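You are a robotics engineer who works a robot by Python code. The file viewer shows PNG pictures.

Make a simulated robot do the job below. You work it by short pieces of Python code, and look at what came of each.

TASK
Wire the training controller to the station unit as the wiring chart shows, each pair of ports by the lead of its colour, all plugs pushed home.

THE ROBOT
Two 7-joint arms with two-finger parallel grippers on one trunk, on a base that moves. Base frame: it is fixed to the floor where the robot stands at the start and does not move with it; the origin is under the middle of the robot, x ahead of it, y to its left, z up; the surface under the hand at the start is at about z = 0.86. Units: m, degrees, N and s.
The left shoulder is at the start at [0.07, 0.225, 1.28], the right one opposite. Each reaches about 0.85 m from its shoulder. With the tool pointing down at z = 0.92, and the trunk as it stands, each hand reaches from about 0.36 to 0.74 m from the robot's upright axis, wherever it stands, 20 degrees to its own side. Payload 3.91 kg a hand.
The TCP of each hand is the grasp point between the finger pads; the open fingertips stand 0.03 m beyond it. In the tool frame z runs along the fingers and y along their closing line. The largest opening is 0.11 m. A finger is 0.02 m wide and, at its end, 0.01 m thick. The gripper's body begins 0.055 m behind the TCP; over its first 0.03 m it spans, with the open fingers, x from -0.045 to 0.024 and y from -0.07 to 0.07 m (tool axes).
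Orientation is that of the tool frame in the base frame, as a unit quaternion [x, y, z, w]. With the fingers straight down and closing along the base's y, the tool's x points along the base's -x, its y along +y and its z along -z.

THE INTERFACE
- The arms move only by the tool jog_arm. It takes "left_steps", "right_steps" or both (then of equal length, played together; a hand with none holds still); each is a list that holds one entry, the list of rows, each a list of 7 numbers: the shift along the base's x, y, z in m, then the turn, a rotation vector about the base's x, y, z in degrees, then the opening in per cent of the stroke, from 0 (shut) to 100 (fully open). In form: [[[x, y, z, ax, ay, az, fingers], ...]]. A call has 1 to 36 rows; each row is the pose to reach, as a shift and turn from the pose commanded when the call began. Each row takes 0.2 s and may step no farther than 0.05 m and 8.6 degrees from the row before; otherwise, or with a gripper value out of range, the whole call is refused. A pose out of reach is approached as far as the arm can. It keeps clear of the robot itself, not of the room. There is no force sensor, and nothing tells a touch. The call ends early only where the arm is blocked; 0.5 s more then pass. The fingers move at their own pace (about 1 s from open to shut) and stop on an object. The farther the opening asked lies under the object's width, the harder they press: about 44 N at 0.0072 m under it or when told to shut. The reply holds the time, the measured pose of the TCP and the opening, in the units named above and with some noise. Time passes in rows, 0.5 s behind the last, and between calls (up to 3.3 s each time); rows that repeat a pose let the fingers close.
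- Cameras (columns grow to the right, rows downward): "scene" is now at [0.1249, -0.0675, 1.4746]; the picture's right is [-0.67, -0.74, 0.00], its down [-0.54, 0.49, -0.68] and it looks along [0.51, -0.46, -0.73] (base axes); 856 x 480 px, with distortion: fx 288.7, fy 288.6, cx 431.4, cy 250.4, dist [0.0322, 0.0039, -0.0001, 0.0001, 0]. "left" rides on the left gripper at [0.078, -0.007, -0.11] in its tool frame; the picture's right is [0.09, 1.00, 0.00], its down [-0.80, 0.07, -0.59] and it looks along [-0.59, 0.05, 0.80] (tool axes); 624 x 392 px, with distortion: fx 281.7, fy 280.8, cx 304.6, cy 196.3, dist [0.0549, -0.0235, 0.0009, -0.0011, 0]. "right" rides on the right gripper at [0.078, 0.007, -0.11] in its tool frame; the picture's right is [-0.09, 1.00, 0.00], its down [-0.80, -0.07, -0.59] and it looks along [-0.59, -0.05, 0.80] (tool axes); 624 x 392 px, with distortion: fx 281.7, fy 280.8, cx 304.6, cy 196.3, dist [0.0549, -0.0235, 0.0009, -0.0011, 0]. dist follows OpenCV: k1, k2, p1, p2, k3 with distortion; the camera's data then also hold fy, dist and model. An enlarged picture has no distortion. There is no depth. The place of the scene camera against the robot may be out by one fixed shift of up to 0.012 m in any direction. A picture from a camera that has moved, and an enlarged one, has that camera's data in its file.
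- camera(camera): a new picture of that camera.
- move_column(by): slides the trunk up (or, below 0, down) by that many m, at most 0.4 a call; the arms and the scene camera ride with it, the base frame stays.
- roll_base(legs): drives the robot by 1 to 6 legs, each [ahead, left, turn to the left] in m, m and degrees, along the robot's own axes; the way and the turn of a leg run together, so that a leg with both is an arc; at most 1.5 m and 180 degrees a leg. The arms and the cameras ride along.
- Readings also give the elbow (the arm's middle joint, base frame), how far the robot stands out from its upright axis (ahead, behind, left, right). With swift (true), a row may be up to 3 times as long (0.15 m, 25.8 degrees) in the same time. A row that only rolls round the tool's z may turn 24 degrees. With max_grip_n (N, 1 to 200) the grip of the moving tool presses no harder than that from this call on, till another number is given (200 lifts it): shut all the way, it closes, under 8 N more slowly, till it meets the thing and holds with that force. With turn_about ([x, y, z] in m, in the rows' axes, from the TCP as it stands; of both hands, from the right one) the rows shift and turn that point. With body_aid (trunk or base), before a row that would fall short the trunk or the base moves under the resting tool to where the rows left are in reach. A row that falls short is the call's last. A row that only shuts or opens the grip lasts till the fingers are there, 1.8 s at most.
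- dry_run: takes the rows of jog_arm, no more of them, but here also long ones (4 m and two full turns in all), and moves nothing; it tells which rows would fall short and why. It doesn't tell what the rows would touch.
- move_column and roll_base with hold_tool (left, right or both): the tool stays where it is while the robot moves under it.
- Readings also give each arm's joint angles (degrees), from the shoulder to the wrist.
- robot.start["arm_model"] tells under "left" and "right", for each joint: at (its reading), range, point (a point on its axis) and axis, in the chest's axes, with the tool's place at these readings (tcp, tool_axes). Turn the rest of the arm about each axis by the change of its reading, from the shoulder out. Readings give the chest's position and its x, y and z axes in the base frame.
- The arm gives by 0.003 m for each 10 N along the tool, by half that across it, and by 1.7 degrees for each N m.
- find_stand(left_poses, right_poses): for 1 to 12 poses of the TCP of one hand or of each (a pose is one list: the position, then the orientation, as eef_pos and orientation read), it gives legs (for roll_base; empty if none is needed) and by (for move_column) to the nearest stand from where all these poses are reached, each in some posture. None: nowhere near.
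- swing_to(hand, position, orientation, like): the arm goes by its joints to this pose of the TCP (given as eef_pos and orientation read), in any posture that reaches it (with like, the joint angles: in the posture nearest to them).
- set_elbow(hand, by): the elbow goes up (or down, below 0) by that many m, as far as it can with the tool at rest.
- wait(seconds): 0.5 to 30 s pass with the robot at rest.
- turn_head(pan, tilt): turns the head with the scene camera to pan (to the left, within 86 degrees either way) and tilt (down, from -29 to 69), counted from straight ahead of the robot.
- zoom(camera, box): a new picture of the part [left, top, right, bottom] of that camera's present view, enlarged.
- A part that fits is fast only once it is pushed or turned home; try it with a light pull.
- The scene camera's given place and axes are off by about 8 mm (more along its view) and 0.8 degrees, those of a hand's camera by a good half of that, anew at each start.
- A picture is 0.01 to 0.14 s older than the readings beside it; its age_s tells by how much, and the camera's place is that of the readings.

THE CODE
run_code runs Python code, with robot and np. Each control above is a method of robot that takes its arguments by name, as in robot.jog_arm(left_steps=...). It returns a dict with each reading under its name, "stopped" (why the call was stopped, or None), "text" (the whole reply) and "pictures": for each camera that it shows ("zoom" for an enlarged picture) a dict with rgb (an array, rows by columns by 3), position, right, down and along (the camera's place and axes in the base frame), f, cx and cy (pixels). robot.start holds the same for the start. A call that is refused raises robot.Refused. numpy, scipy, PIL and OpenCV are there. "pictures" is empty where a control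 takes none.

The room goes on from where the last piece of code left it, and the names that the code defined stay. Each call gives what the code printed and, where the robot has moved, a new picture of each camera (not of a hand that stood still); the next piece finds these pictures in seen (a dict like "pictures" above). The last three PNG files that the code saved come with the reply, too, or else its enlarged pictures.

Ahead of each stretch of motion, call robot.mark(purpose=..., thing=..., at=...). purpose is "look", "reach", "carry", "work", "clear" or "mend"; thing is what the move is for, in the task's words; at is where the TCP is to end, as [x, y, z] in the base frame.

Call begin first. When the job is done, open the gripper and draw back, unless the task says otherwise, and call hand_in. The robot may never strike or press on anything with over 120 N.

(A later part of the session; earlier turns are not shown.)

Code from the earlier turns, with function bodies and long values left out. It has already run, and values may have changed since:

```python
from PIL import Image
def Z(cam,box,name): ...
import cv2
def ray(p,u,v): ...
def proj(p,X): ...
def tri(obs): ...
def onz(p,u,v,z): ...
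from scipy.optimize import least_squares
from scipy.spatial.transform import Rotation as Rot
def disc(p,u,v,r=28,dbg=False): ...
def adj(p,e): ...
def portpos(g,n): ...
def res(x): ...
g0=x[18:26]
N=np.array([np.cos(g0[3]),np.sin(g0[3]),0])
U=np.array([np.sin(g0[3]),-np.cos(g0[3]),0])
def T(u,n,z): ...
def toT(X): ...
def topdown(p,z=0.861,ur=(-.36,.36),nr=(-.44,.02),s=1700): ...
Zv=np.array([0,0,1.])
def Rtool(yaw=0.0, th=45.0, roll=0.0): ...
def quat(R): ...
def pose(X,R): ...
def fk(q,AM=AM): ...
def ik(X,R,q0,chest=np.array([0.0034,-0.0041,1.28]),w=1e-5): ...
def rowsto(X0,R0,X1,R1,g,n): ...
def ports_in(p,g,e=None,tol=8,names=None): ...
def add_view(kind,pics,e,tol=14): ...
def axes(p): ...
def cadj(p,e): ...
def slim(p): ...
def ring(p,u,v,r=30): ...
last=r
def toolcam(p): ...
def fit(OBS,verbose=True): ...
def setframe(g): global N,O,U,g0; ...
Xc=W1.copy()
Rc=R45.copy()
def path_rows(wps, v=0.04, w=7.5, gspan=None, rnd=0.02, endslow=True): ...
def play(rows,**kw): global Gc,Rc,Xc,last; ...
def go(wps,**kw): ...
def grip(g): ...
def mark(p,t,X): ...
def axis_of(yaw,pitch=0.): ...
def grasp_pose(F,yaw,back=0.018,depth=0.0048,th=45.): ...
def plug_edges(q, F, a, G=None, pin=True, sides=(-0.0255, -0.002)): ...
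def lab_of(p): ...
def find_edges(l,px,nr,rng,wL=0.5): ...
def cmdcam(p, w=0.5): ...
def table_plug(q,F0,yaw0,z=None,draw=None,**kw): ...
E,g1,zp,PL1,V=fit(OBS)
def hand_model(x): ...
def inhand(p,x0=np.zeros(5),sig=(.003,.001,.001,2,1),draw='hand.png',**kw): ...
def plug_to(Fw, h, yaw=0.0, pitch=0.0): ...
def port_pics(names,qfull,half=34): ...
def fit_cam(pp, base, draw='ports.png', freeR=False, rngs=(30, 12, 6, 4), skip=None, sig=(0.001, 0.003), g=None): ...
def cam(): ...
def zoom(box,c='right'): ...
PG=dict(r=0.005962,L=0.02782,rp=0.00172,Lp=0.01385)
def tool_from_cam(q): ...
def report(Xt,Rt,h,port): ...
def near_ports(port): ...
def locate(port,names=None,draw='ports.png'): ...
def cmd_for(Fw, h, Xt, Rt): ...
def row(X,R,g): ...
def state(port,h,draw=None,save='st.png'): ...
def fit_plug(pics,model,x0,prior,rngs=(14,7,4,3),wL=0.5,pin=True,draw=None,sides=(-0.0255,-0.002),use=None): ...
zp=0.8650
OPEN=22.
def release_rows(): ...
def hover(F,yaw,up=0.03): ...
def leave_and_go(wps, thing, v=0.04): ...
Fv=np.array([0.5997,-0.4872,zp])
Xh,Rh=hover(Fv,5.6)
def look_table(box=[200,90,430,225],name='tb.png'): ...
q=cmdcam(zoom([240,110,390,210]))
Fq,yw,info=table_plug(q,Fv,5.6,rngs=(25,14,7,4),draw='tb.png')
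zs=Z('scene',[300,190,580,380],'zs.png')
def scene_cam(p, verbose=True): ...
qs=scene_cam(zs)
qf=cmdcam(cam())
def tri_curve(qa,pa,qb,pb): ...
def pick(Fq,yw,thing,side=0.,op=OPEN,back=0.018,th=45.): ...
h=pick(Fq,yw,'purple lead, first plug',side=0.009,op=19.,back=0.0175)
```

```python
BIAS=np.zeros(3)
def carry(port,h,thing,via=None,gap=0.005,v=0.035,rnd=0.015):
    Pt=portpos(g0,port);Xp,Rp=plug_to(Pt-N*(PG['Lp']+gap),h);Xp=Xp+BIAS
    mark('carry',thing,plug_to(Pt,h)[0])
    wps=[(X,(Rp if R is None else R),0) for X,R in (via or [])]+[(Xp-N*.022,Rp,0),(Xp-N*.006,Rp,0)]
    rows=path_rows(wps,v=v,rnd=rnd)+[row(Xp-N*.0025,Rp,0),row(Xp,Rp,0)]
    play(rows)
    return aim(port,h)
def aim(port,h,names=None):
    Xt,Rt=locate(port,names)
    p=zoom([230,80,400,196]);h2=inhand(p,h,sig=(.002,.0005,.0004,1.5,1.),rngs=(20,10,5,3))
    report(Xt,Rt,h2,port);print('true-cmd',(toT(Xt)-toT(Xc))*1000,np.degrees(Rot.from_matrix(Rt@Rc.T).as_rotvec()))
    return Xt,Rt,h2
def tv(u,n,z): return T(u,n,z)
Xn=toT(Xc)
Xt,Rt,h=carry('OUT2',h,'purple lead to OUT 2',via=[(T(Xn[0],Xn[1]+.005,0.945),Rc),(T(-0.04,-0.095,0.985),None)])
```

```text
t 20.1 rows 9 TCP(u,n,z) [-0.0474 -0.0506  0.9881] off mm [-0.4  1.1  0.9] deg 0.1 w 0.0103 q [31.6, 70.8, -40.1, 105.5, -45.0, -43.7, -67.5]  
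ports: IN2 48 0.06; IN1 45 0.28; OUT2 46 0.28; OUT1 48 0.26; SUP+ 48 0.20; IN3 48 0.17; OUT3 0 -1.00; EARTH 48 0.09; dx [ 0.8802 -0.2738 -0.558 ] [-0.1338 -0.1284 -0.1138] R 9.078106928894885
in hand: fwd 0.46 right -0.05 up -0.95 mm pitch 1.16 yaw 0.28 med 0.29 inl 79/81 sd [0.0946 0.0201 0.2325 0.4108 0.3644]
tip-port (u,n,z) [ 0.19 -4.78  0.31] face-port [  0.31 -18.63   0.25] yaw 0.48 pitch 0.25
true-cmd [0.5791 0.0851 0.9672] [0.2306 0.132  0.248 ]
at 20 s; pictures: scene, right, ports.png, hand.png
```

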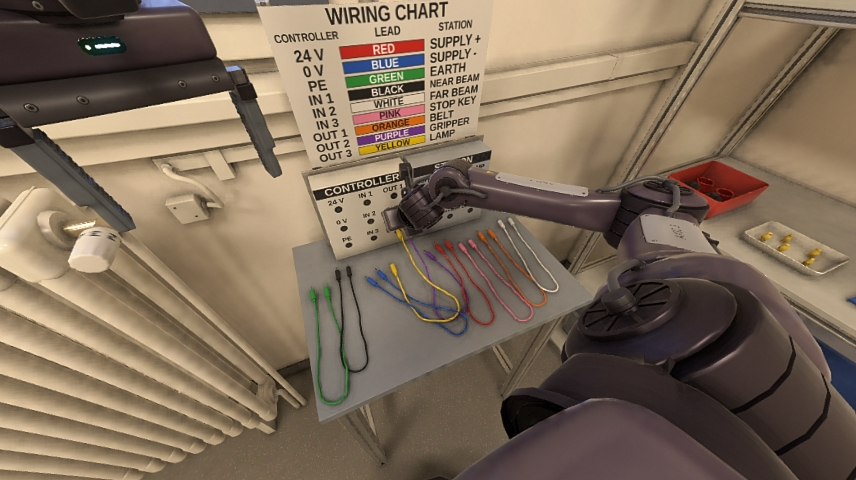

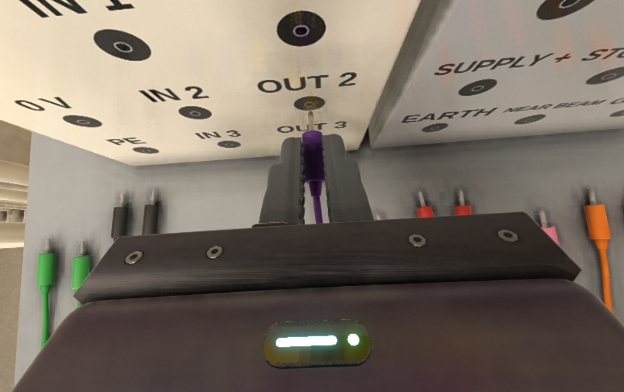

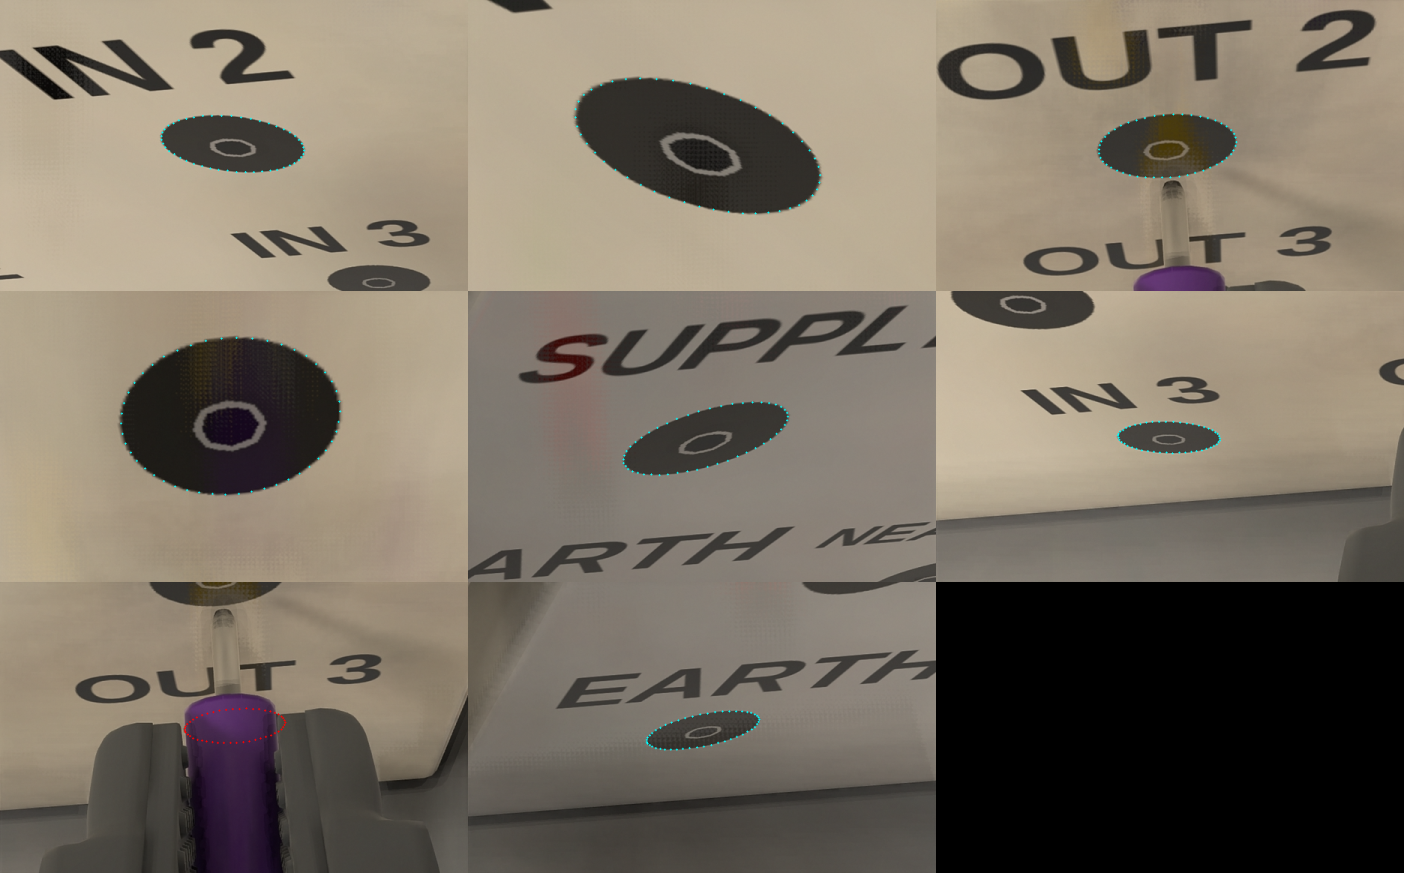

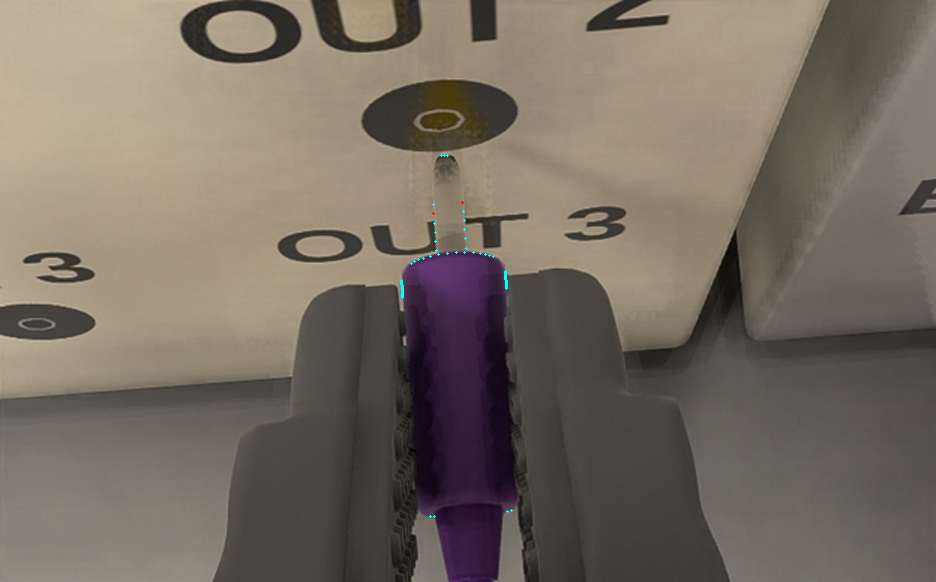

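```python
def aim(port,h,names=None):
    Xt,Rt=locate(port,names)
    p=zoom([230,80,400,196]);h2=inhand(p,h,sig=(.002,.0005,.00012,1.0,1.),rngs=(20,10,5,3))
    report(Xt,Rt,h2,port);print('true-cmd',(toT(Xt)-toT(Xc))*1000,np.degrees(Rot.from_matrix(Rt@Rc.T).as_rotvec()))
    return Xt,Rt,h2
def state(port,h,draw=None,save='st.png'):
    Xt,Rt=locate(port,draw=draw);p=zoom([230,80,400,196])
    if save: Image.fromarray(p['rgb']).save(save)
    h3=inhand(p,h,sig=(.003,.001,.0001,.3,.7),use=['side','front','rear'],draw=None,rngs=(12,6,3));Fw,aw=report(Xt,Rt,h3,port)
    d=(toT(Xt)-toT(Xc))*1000;print('true-cmd',d)
    return (Fw-portpos(g0,port))@N*1000,d
def insert(port,h,Xt,Rt,thing,over=0.003,pull=0.0013):
    Pt=portpos(g0,port);Xs,Rs=cmd_for(Pt,h,Xt,Rt);free=(toT(Xt)-toT(Xc))[1]*1000
    mark('work',thing+' into '+port,plug_to(Pt,h)[0])
    play([row(Xs+N*d-Zv*dz,Rs,0) for d,dz in((-.0165,0),(-.0145,0),(-.012,0),(-.0085,.0002),(-.0045,.0003),(-.0005,.0004),(over,.0005),(over,.0005))])
    gap,d=state(port,h,save='st1.png')
    print('PUSH gap %.2f mm, deflection %.2f mm'%(-gap,free-d[1]))
    if gap<-0.6: print('NOT HOME');return False
    mark('work',thing+', light pull',Xs-N*pull)
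    play([row(Xs+N*.0005,Rs,0),row(Xs-N*pull,Rs,0)])
    gap2,d=state(port,h,save='st2.png')
    print('PULL gap %.2f mm, deflection %.2f mm'%(-gap2,d[1]-free))
    return gap2>gap-0.5
h=np.array([.00025,0,-.00045,.8,.15]);report(Xt,Rt,h,'OUT2')
ok=insert('OUT2',h,Xt,Rt,'purple plug');print(ok)
```

```text
tip-port (u,n,z) [ 0.27 -4.98  0.73] face-port [  0.36 -18.83   0.75] yaw 0.35 pitch -0.10
t 22.2 rows 8 TCP(u,n,z) [-0.0478 -0.0331  0.9872] off mm [-0.2 -3.2  1.3] deg 0.27 w 0.0103 q [33.7, 67.5, -40.5, 100.8, -44.3, -44.0, -71.0]  
ports: IN2 48 0.06; IN1 45 0.27; OUT2 28 0.23; OUT1 46 0.27; SUP+ 48 0.07; SUP- 46 0.23; IN3 48 0.17; OUT3 0 -1.00; EARTH 48 0.07; dx [ 0.4336  1.7428 -1.2315] [ 0.032  -0.0975 -0.0852] R 9.080606390311221
in hand: fwd 0.26 right -0.01 up -0.51 mm pitch 0.83 yaw -0.37 med 0.30 inl 66/81 sd [0.0488 0.0264 0.0949 0.2903 0.5048]
tip-port (u,n,z) [-0.07 13.37  0.2 ] face-port [-0.22 -0.48  0.11] yaw -0.61 pitch 0.37
true-cmd [ 0.3004 -3.5563  1.4397]
PUSH gap 0.48 mm, deflection 3.64 mm
t 22.7 rows 2 TCP(u,n,z) [-0.0478 -0.0332  0.9871] off mm [-0.1  1.   0.7] deg 0.5 w 0.0103 q [33.3, 68.1, -40.5, 101.6, -44.0, -44.2, -70.5]  
ports: IN2 48 0.05; IN1 44 0.27; OUT2 28 0.26; OUT1 48 0.26; SUP+ 48 0.07; SUP- 46 0.21; IN3 48 0.18; OUT3 0 -1.00; EARTH 48 0.07; dx [ 0.3535 -0.2687 -0.8453] [ 0.1154 -0.1086 -0.0237] R 9.082344211946038
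in hand: fwd 0.26 right -0.03 up -0.51 mm pitch 0.79 yaw -0.04 med 0.30 inl 66/81 sd [0.0485 0.0267 0.0949 0.2903 0.4986]
tip-port (u,n,z) [-0.16 13.37  0.2 ] face-port [-0.25 -0.48  0.09] yaw -0.39 pitch 0.47
true-cmd [0.2479 0.6893 0.8444]
PULL gap 0.48 mm, deflection 0.60 mm
True
at 23 s; pictures: scene, right, st1.png, st2.png
```

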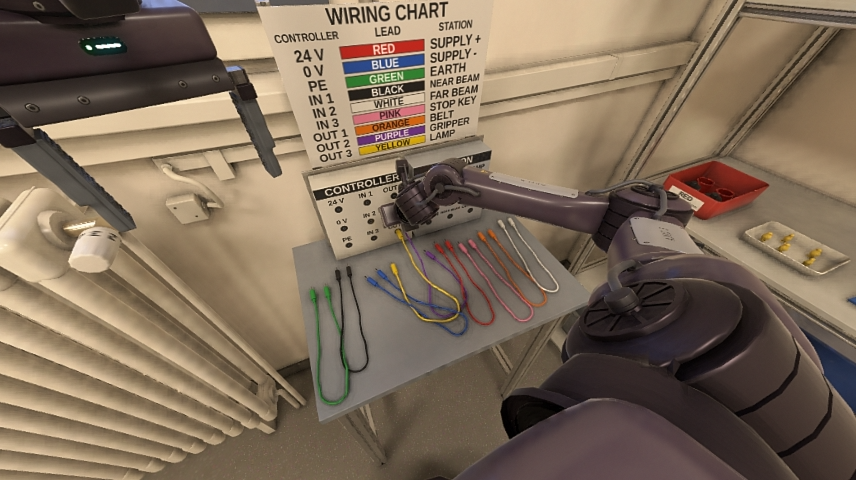

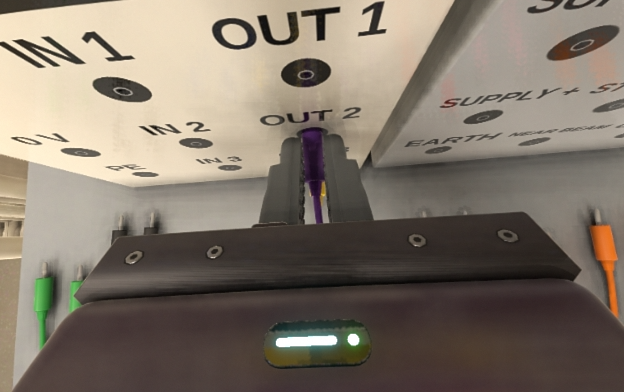

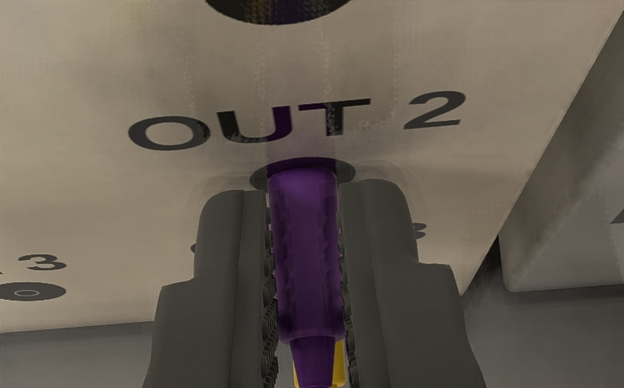

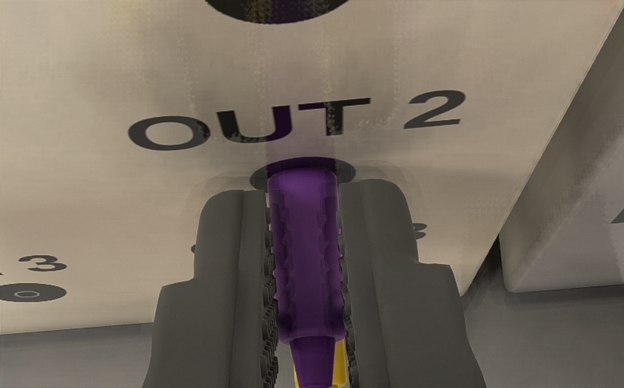

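```python
def scene_look(box=[300,190,580,380],name='zs.png',td='td.png'):
    p=zoom(box,'scene');q=scene_cam(p)
    if name: Image.fromarray(p['rgb']).save(name)
    if td:
        im=topdown(q,z=zp,nr=(-.40,.02),s=1600)
        for u in np.arange(-.3,.31,.1): 
            x_=int((u+.36)*1600);cv2.line(im,(x_,0),(x_,8),(255,255,0),1);cv2.putText(im,'%.1f'%u,(x_+2,20),0,.45,(255,255,0),1)
        for n in np.arange(0,-.4,-.1):
            y_=int((.02-n)*1600);cv2.line(im,(0,y_),(8,y_),(255,255,0),1);cv2.putText(im,'%.1f'%n,(10,y_+4),0,.45,(255,255,0),1)
        Image.fromarray(im).save(td)
    return q
qs=scene_look()
```

```text
scene ports 7 rms 0.03699126433549262
at 23 s; pictures: zs.png, td.png
```

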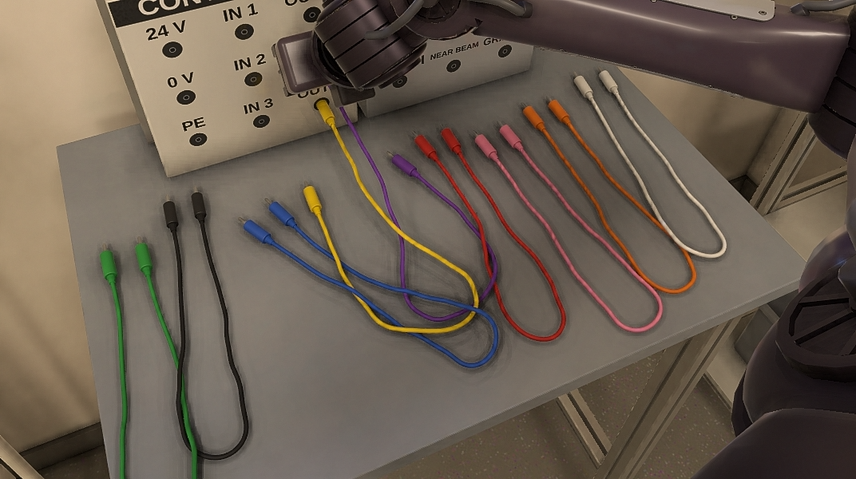

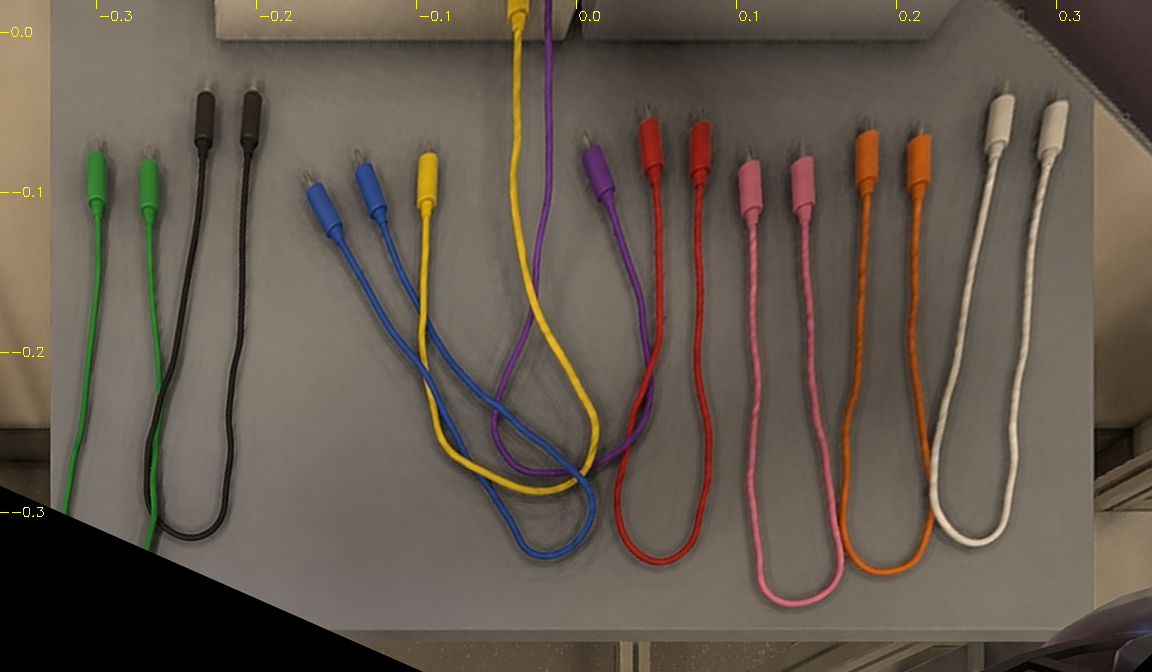

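```python
def scene_plug(u,n,yaw,draw='sp.png',**kw):
    F0=T(u,n,zp);full=cadj(robot.camera(camera='scene')['pictures']['scene'],E['s']);c=proj(full,F0-axis_of(yaw)*.012)[0]
    big=zoom([300,150,560,330],'scene');qb=scene_cam(big,False)
    p=zoom([int(c[0]-71),int(c[1]-40),int(c[0]+71),int(c[1]+40)],'scene');q=dict(p)
    for k in('position','right','down','along'): q[k]=qb[k]
    mod=lambda x:(np.r_[x[:2],zp],axis_of(x[2]),PG)
    xx,info=fit_plug([q],mod,[*F0[:2],yaw],lambda x:np.array([(x[2]-yaw)/20]),draw=None,rngs=(7,5,3,2),pin=False,**kw)
    F=np.r_[xx[:2],zp];print('scene plug',toT(F),round(xx[2],1),info['med'],info['inl'],info['n']);return F,xx[2]
def let_go(thing):
    mark('clear',thing,Xc-N*.03+Zv*.025);play([row(Xc+N*.001,Rc,OPEN)])
def to_hover(F,yaw,thing,via=None,up=0.035,side=0.,op=OPEN,v=0.04,back=.0175):
    Xg,Rg=grasp_pose(F,yaw,back=back);mark('reach',thing,Xg);Xh=Xg+Zv*up+Rg[:,1]*side
    wps=[(Xc-N*.028+Zv*.026,Rc,OPEN)]+[(X,(Rg if R is None else R),op) for X,R in(via or [])]+[(Xh+Zv*.02,Rg,op),(Xh,Rg,op)]
    go(wps,v=v,rnd=0.012)
    return see_plug(F,yaw)
def see_plug(F,yaw,**kw):
    qf=cmdcam(cam());c=proj(qf,F-axis_of(yaw)*.008)[0]
    q=cmdcam(zoom([int(c[0]-80),int(c[1]-50),int(c[0]+80),int(c[1]+50)]))
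    Fq,yw,info=table_plug(q,F,yaw,draw='tb.png',**{**dict(rngs=(22,14,7,4)),**kw});print('plug',toT(Fq),round(yw,2),'med %.2f inl %d/%d'%(info['med'],info['inl'],info['n']))
    return Fq,yw
F,yw=scene_plug(0.009,-0.074,22)
let_go('purple plug in OUT 2')
Fq,yw=to_hover(F,yw,'purple lead, second plug',via=[(T(0.015,-0.095,1.0),None)],op=19.)
```

```text
scene plug [ 0.0089 -0.0757  0.865 ] 20.5 0.329535994678255 66 66
t 23.9 rows 1 TCP(u,n,z) [-0.0482 -0.0334  0.9868] off mm [-0.5 -0.2  0.4] deg 0.25 w 0.0247 q [33.7, 67.7, -40.3, 101.1, -45.3, -44.2, -70.2]  
t 26.1 rows 9 TCP(u,n,z) [ 0.0204 -0.105   0.9245] off mm [0.1 1.1 0.9] deg 0.23 w 0.0213 q [14.4, 91.6, -50.4, 107.2, -9.4, -14.7, -87.3]  
plug [ 0.0082 -0.0742  0.8642] 20.65 med 0.11 inl 81/81
at 26 s; pictures: scene, right, tb.png
```

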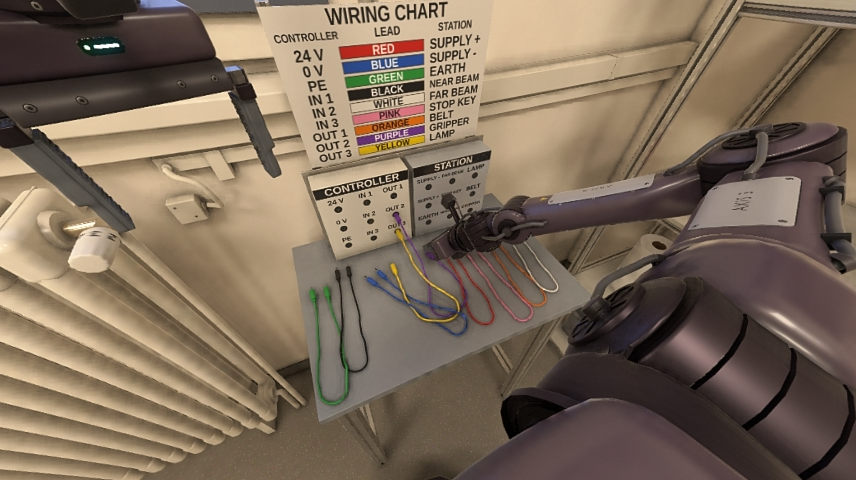

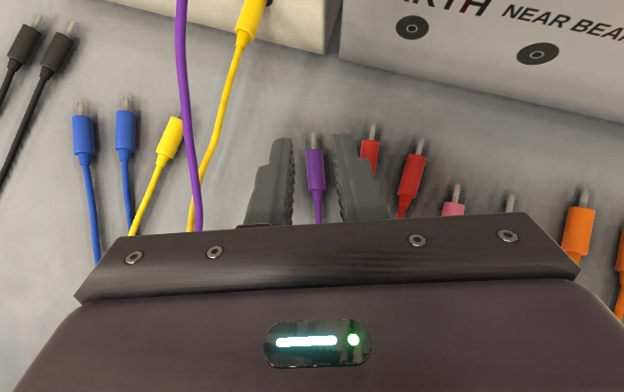

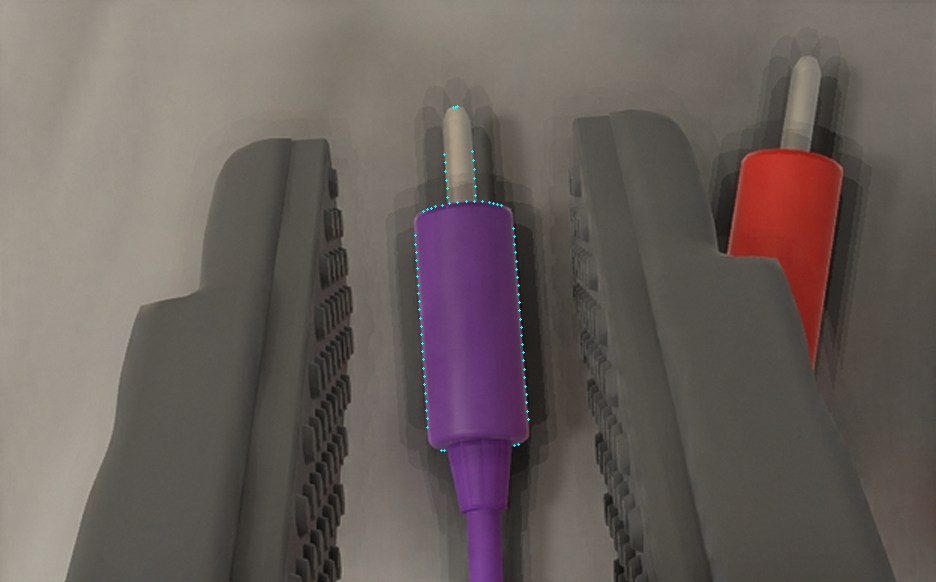

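```python
h=pick(Fq,yw,'purple lead, second plug',op=19.,back=0.0175)
assert 0.009<last['right_grip_width']<0.012 and abs(h[2])<.0015 and abs(h[3])<3
BIAS=-Zv*.0005
Xn=toT(Xc)
Xt,Rt,h=carry('GRIPPER',h,'purple lead to GRIPPER',via=[(T(Xn[0]+.003,Xn[1],0.922),Rc),(T(0.16,-0.105,0.926),None)])
```

```text
t 27.9 rows 5 TCP(u,n,z) [ 0.0181 -0.1049  0.8889] off mm [-1.5 -0.4  1.1] deg 0.15 w 0.0101 q [12.6, 86.1, -51.8, 102.8, -5.7, -15.2, -91.8]  
in hand: fwd 0.41 right -0.23 up -0.04 mm pitch 0.46 yaw 0.56 med 0.04 inl 81/81 sd [0.0951 0.0163 0.2362 0.4008 0.2722]
t 30.7 rows 12 TCP(u,n,z) [ 0.1831 -0.0512  0.9256] off mm [-0.3  0.7 -0.5] deg 0.2 w 0.0102 q [13.9, 92.2, -49.2, 87.9, -12.2, -9.9, -74.9]  
ports: NEAR 48 0.06; STOP 46 0.26; GRIPPER 48 0.07; BELT 48 0.27; dx [ 0.5994 -0.7614 -0.2371] [-0.1765 -0.0021  0.0369] R 9.082639303222473
in hand: fwd 0.46 right -0.33 up -0.12 mm pitch 0.36 yaw 0.29 med 0.27 inl 81/81 sd [0.0532 0.019  0.1097 0.3895 0.33  ]
tip-port (u,n,z) [ 1.73 -4.95 -1.06] face-port [  1.65 -18.8   -0.97] yaw -0.34 pitch -0.39
true-cmd [ 1.7396  0.1284 -0.2106] [ 0.1612  0.2594 -0.0671]
at 31 s; pictures: scene, right, ports.png, hand.png
```

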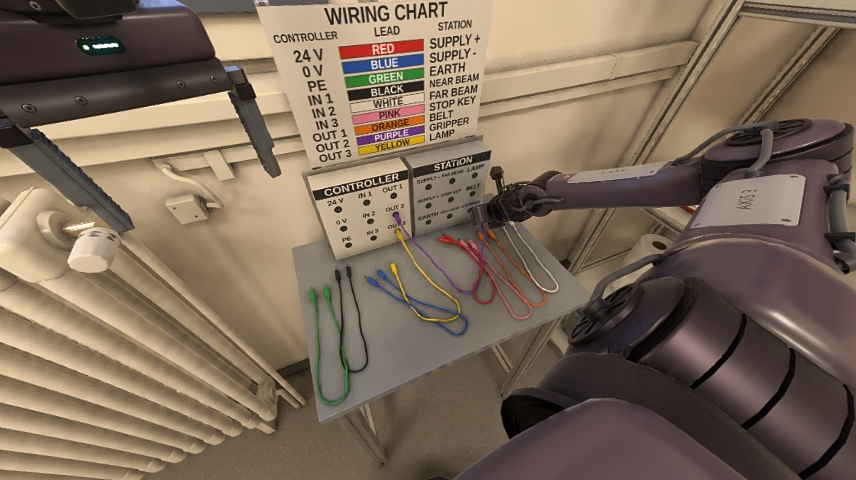

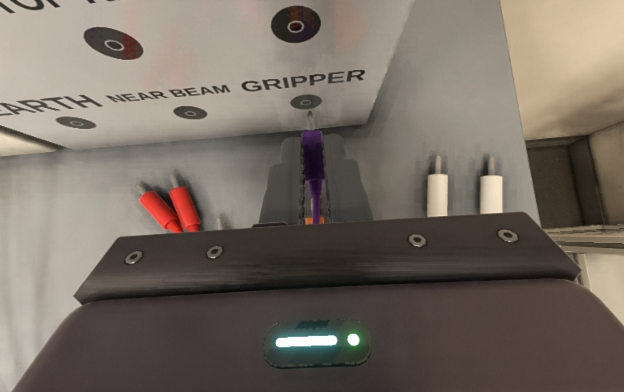

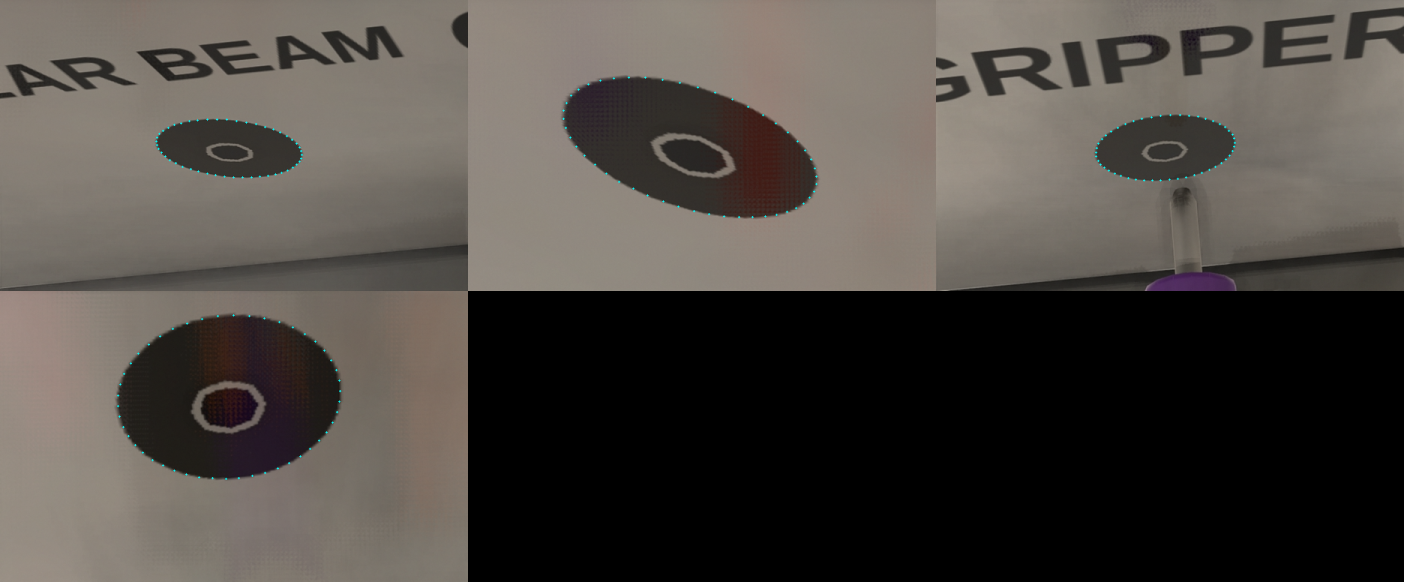

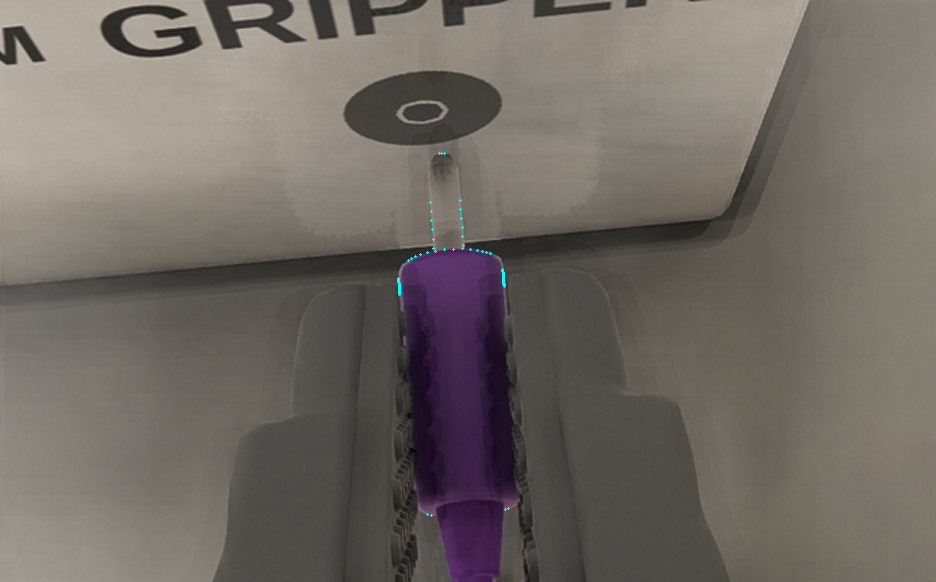

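```python
def insert(port,h,Xt,Rt,thing,over=0.003,pull=0.0018,names=None):
    Pt=portpos(g0,port);Xs,Rs=cmd_for(Pt,h,Xt,Rt);free=(toT(Xt)-toT(Xc))[1]*1000
    mark('work',thing+' into '+port,plug_to(Pt,h)[0])
    play([row(Xs+N*d-Zv*dz,Rs,0) for d,dz in((-.0175,0),(-.0155,0),(-.0128,0),(-.009,.0002),(-.0048,.0003),(-.0006,.0004),(over,.0005),(over,.0005))])
    gap,d=state(port,h,save='st1.png')
    print('PUSH gap %.2f mm, deflection %.2f mm'%(-gap,free-d[1]))
    if gap<-0.8: print('NOT HOME');return False
    mark('work',thing+', light pull',Xs-N*pull)
    play([row(Xs+N*.0003,Rs,0),row(Xs-N*pull,Rs,0)])
    gap2,d=state(port,h,save=None)
    print('PULL gap %.2f mm, deflection %.2f mm'%(-gap2,d[1]-free))
    return gap2>gap-0.5
ok=insert('GRIPPER',h,Xt,Rt,'purple plug');print(ok)
qs=scene_look()
```

```text
t 32.5 rows 8 TCP(u,n,z) [ 0.1822 -0.0329  0.927 ] off mm [ 0.3 -2.5  0.7] deg 0.47 w 0.0102 q [16.5, 87.8, -46.5, 83.5, -16.4, -9.7, -78.9]  
ports: NEAR 48 0.07; STOP 47 0.26; GRIPPER 29 0.23; BELT 48 0.23; dx [ 0.5164  0.5635 -0.4702] [-0.2097  0.0971  0.0668] R 9.083408813771598
in hand: fwd 0.34 right -0.13 up -0.21 mm pitch 0.46 yaw 0.04 med 0.30 inl 66/81 sd [0.0528 0.0267 0.0962 0.2937 0.5112]
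tip-port (u,n,z) [-0.1  13.55  0.65] face-port [-0.16 -0.3   0.66] yaw -0.27 pitch -0.05
true-cmd [ 1.266  -2.9914  1.1192]
PUSH gap 0.30 mm, deflection 3.12 mm
t 33.3 rows 2 TCP(u,n,z) [ 0.1822 -0.0329  0.9268] off mm [ 0.3  2.3 -0. ] deg 0.35 w 0.0102 q [15.9, 88.6, -46.9, 84.3, -15.4, -9.8, -78.2]  
ports: NEAR 48 0.05; STOP 47 0.25; GRIPPER 28 0.20; BELT 48 0.25; dx [ 0.9724 -1.2153  0.0613] [-0.116   0.0802  0.038 ] R 9.087383472693938
in hand: fwd 0.34 right -0.13 up -0.22 mm pitch 0.44 yaw 0.13 med 0.31 inl 66/81 sd [0.0531 0.0269 0.0963 0.294  0.5099]
tip-port (u,n,z) [-0.13 13.55  0.67] face-port [-0.17 -0.3   0.64] yaw -0.16 pitch 0.13
true-cmd [1.2696 1.7245 0.4904]
PULL gap 0.30 mm, deflection 1.60 mm
True
scene ports 11 rms 0.03787333990660626
at 33 s; pictures: scene, right, st1.png, zs.png, td.png
```

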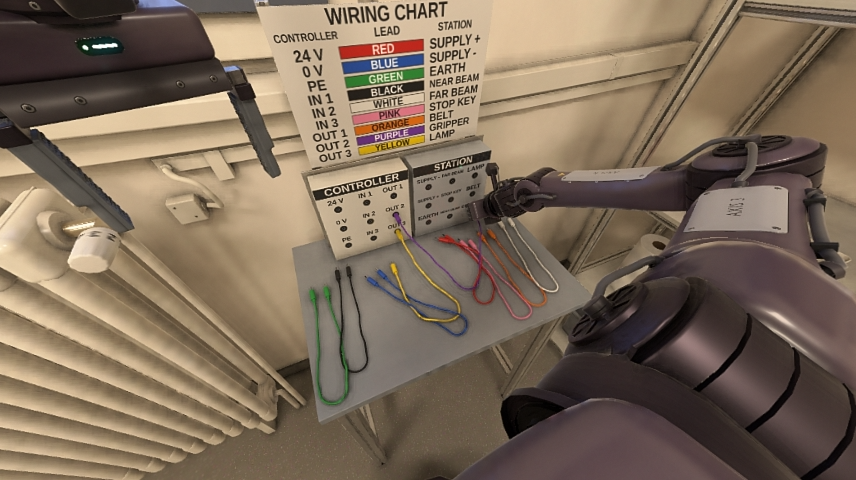

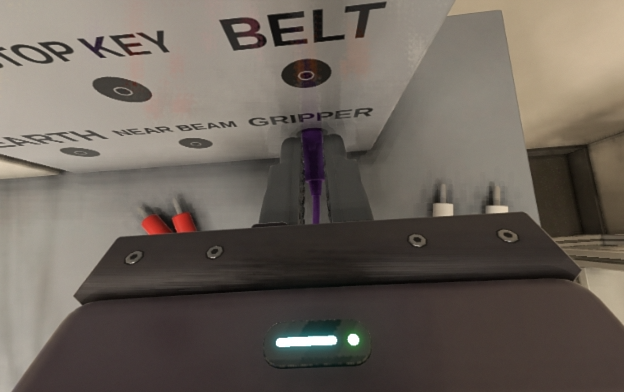

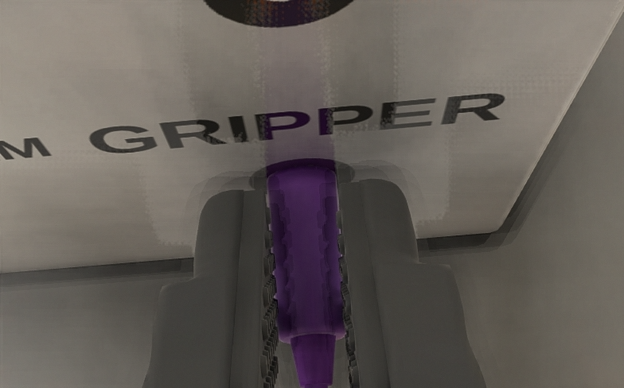

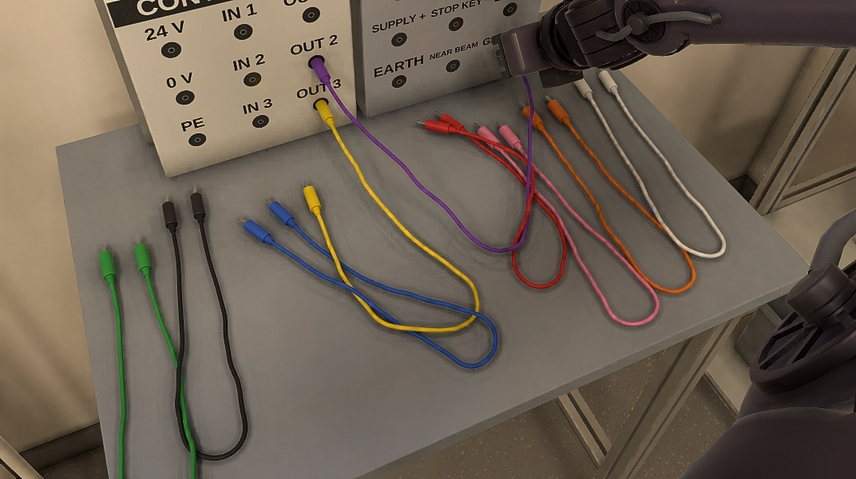

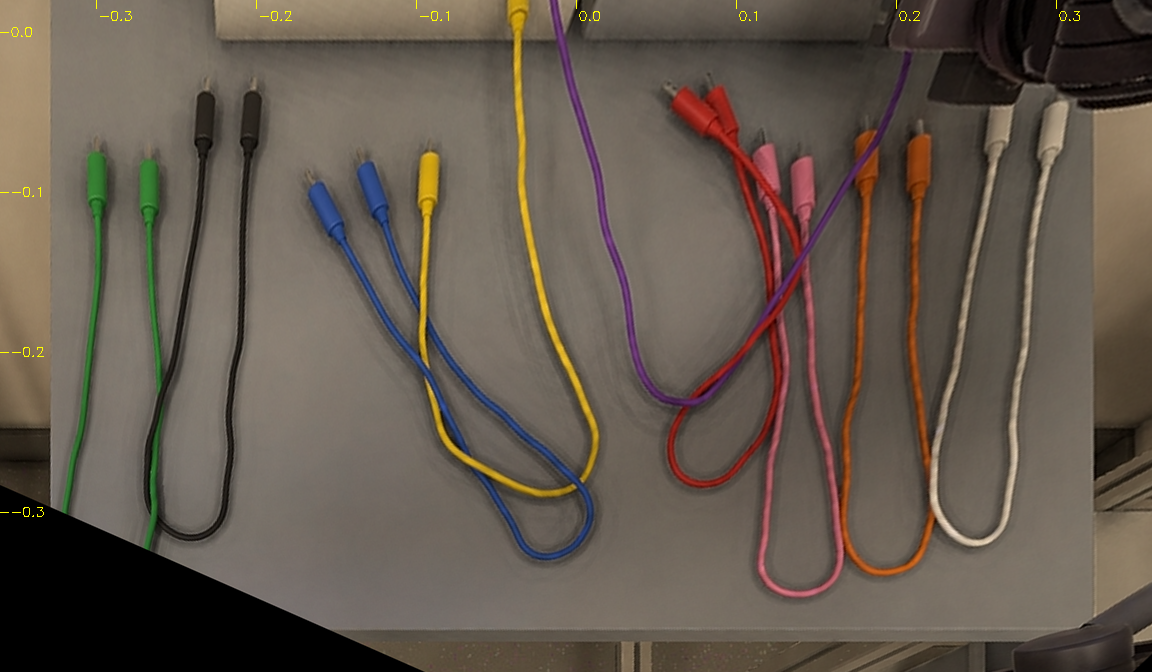

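```python
F,yw=scene_plug(0.214,-0.068,0)
let_go('purple plug in GRIPPER')
Fq,yw=to_hover(F,yw,'orange lead, first plug',via=[(T(0.215,-0.085,0.96),None)])
zs=Z('scene',[420,215,520,315],'zs.png')
```

```text
scene plug [ 0.2142 -0.069   0.865 ] -0.8 0.271293649463062 66 66
t 34.4 rows 1 TCP(u,n,z) [ 0.1809 -0.0336  0.9261] off mm [-1.   0.6 -0.7] deg 0.35 w 0.0245 q [15.9, 88.5, -46.9, 84.4, -15.4, -9.9, -78.2]  
t 35.9 rows 5 TCP(u,n,z) [ 0.2134 -0.1029  0.9233] off mm [-0.3 -1.5 -0.3] deg 0.39 w 0.0245 q [12.2, 101.5, -61.2, 93.9, 1.5, -7.8, -69.8]  
plug [ 0.2144 -0.0674  0.866 ] -0.83 med 0.08 inl 81/81
at 36 s; pictures: scene, right, tb.png, zs.png
```

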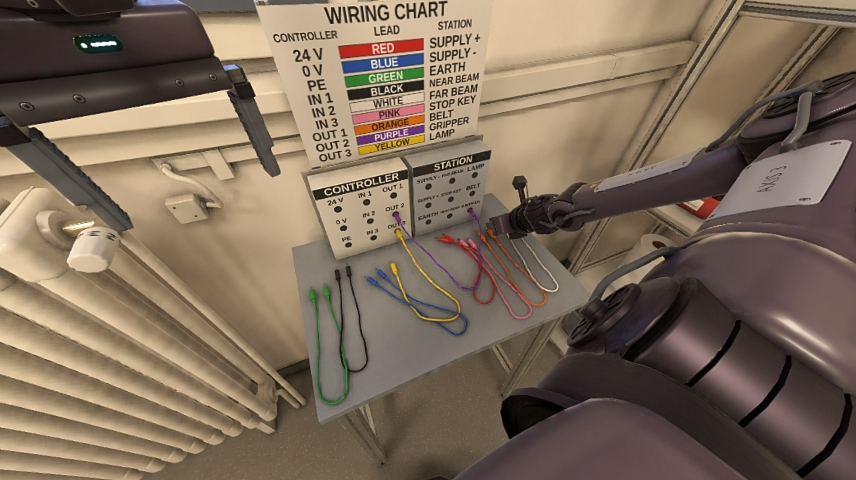

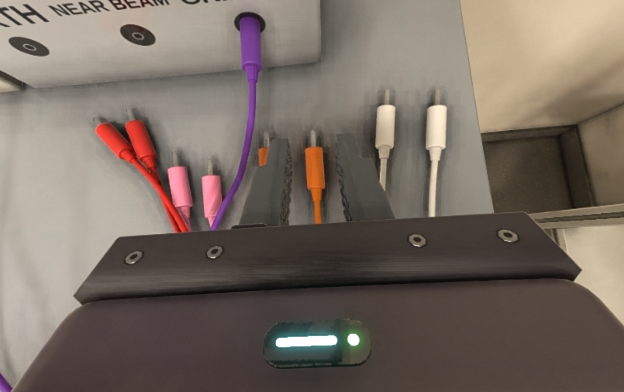

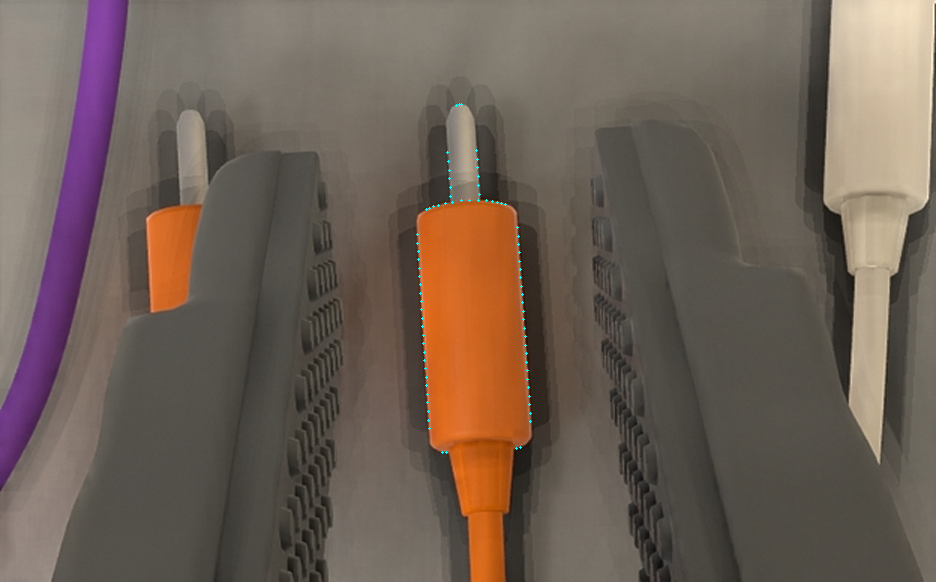

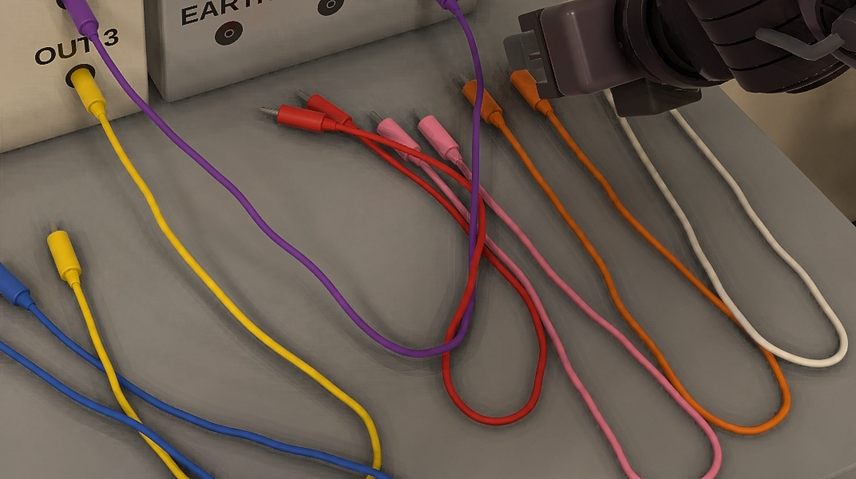

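```python
Fq[2]=(Fq[2]+.8646)/2
h=pick(Fq,yw,'orange lead, first plug',back=0.0175)
assert 0.009<last['right_grip_width']<0.012 and abs(h[2])<.002 and abs(h[3])<3
BIAS=-Zv*.0003-U*.001
Xn=toT(Xc)
Xt,Rt,h=carry('BELT',h,'orange lead to BELT',via=[(T(Xn[0],Xn[1]+.004,0.945),Rc),(T(0.19,-0.09,0.985),None)])
```

```text
t 37.6 rows 5 TCP(u,n,z) [ 0.2142 -0.1001  0.8875] off mm [ 0.3 -0.3 -1.4] deg 0.28 w 0.0102 q [11.1, 95.6, -61.2, 89.1, 2.7, -8.5, -72.2]  
in hand: fwd -0.60 right -0.34 up -0.03 mm pitch 0.44 yaw 1.21 med 0.07 inl 81/81 sd [0.0977 0.0165 0.2452 0.4079 0.2737]
t 39.7 rows 8 TCP(u,n,z) [ 0.181  -0.0506  0.9859] off mm [-1.1  0.4 -0.5] deg 0.29 w 0.0102 q [16.0, 100.0, -46.5, 94.0, -17.7, -9.4, -69.3]  
ports: STOP 48 0.06; FAR 46 0.27; BELT 48 0.09; LAMP 47 0.29; NEAR 48 0.04; GRIPPER 0 -1.00; dx [0.7906 0.0279 0.5215] [-0.0953  0.1443  0.088 ] R 9.083253984937908
in hand: fwd -0.61 right -0.37 up -0.09 mm pitch 0.68 yaw 1.19 med 0.19 inl 80/81 sd [0.0525 0.0202 0.1095 0.3864 0.4035]
tip-port (u,n,z) [ 0.36 -4.84 -1.52] face-port [  0.32 -18.69  -1.54] yaw -0.18 pitch 0.08
true-cmd [ 1.2191  0.2303 -1.092 ] [-0.035   0.1778 -0.1614]
at 40 s; pictures: scene, right, ports.png, hand.png
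```

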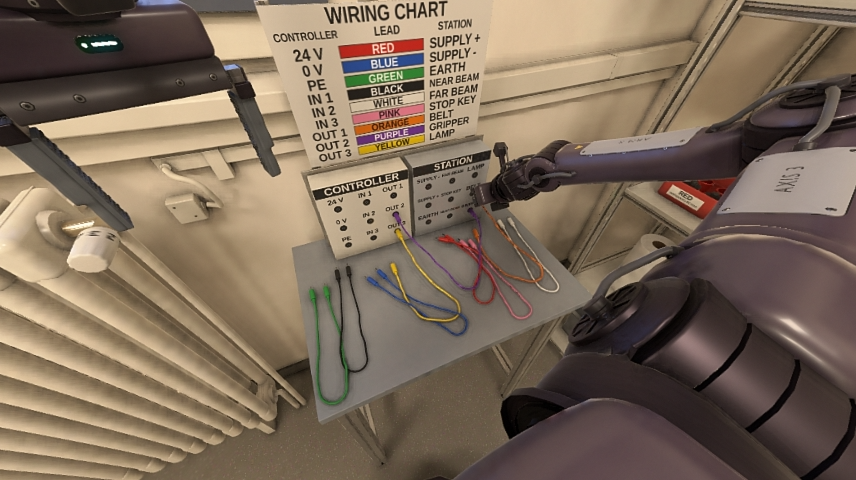

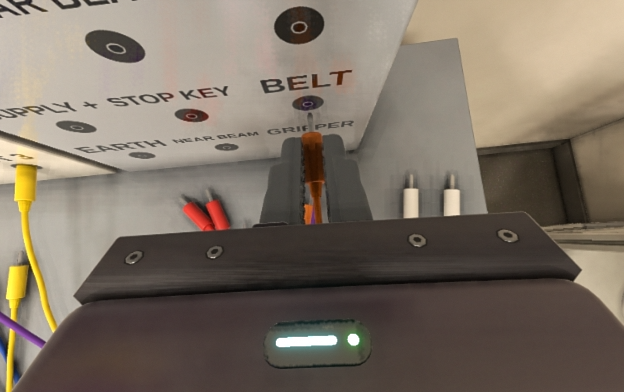

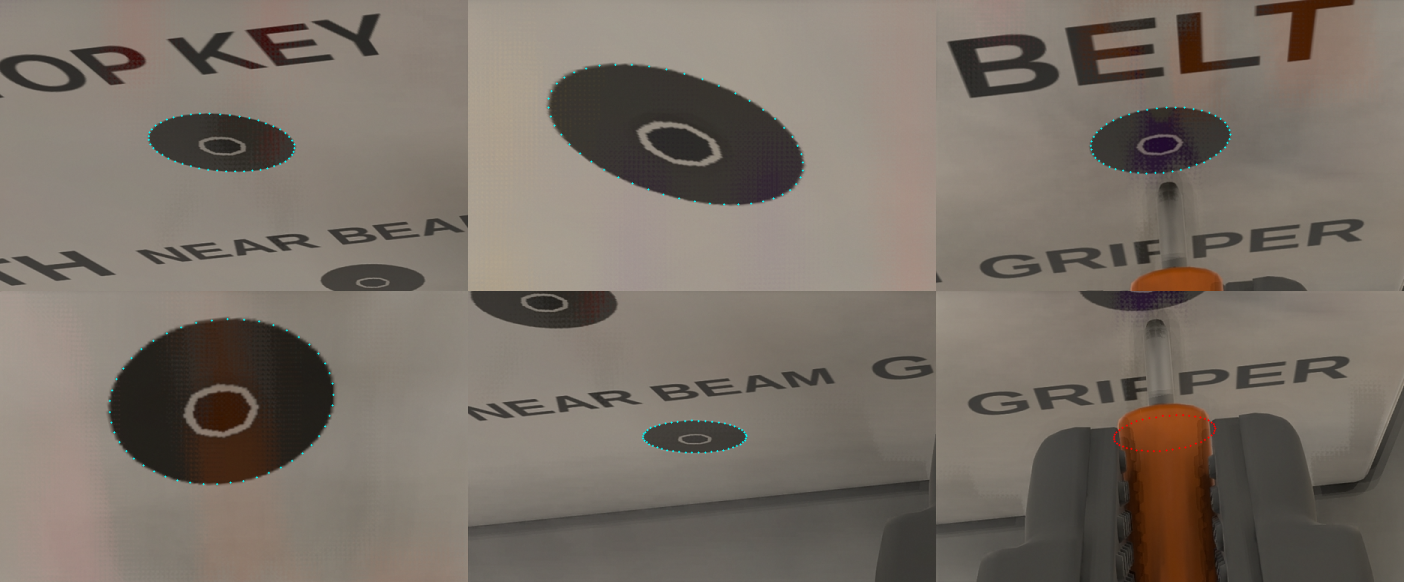

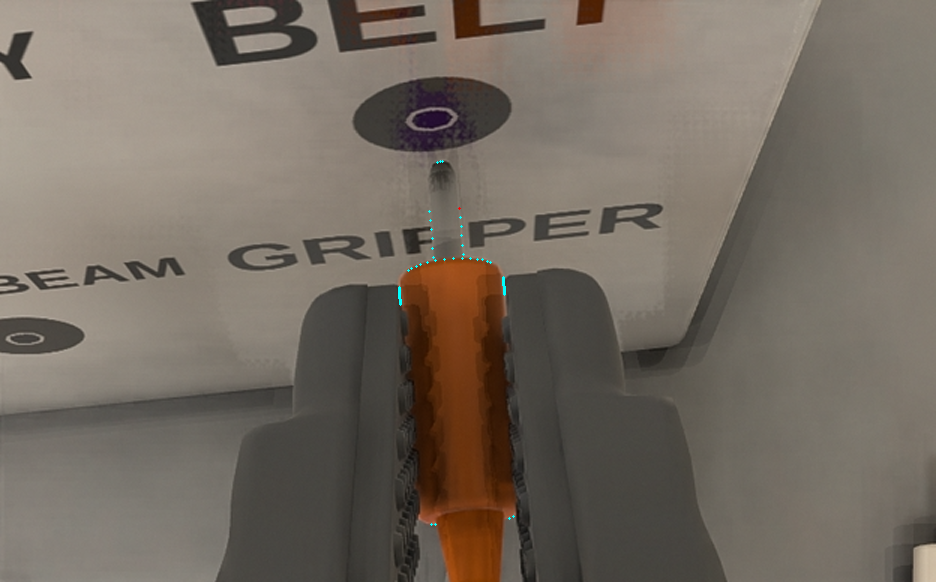

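```python
ok=insert('BELT',h,Xt,Rt,'orange plug');print(ok)
qs=scene_look(box=[290,190,590,410])
```

```text
t 41.9 rows 8 TCP(u,n,z) [ 0.1809 -0.0331  0.987 ] off mm [-1.  -3.9 -0.5] deg 0.48 w 0.0102 q [17.0, 95.5, -42.3, 89.3, -22.9, -8.4, -73.1]  
ports: STOP 48 0.07; FAR 48 0.22; BELT 30 0.22; LAMP 47 0.24; NEAR 48 0.03; GRIPPER 0 -1.00; dx [ 0.7017  1.7376 -1.2085] [-0.2471  0.0588 -0.0426] R 9.083895563172035
in hand: fwd -0.56 right -0.34 up -0.10 mm pitch 0.64 yaw 0.84 med 0.12 inl 66/81 sd [0.0487 0.0247 0.0946 0.2906 0.4967]
tip-port (u,n,z) [-0.1  12.    0.93] face-port [-0.12 -1.85  1.02] yaw -0.05 pitch -0.37
true-cmd [ 1.2543 -4.5355  0.6226]
PUSH gap 1.85 mm, deflection 4.77 mm
NOT HOME
False
scene ports 10 rms 0.035587079137479306
at 42 s; pictures: scene, right, st1.png, zs.png, td.png
```

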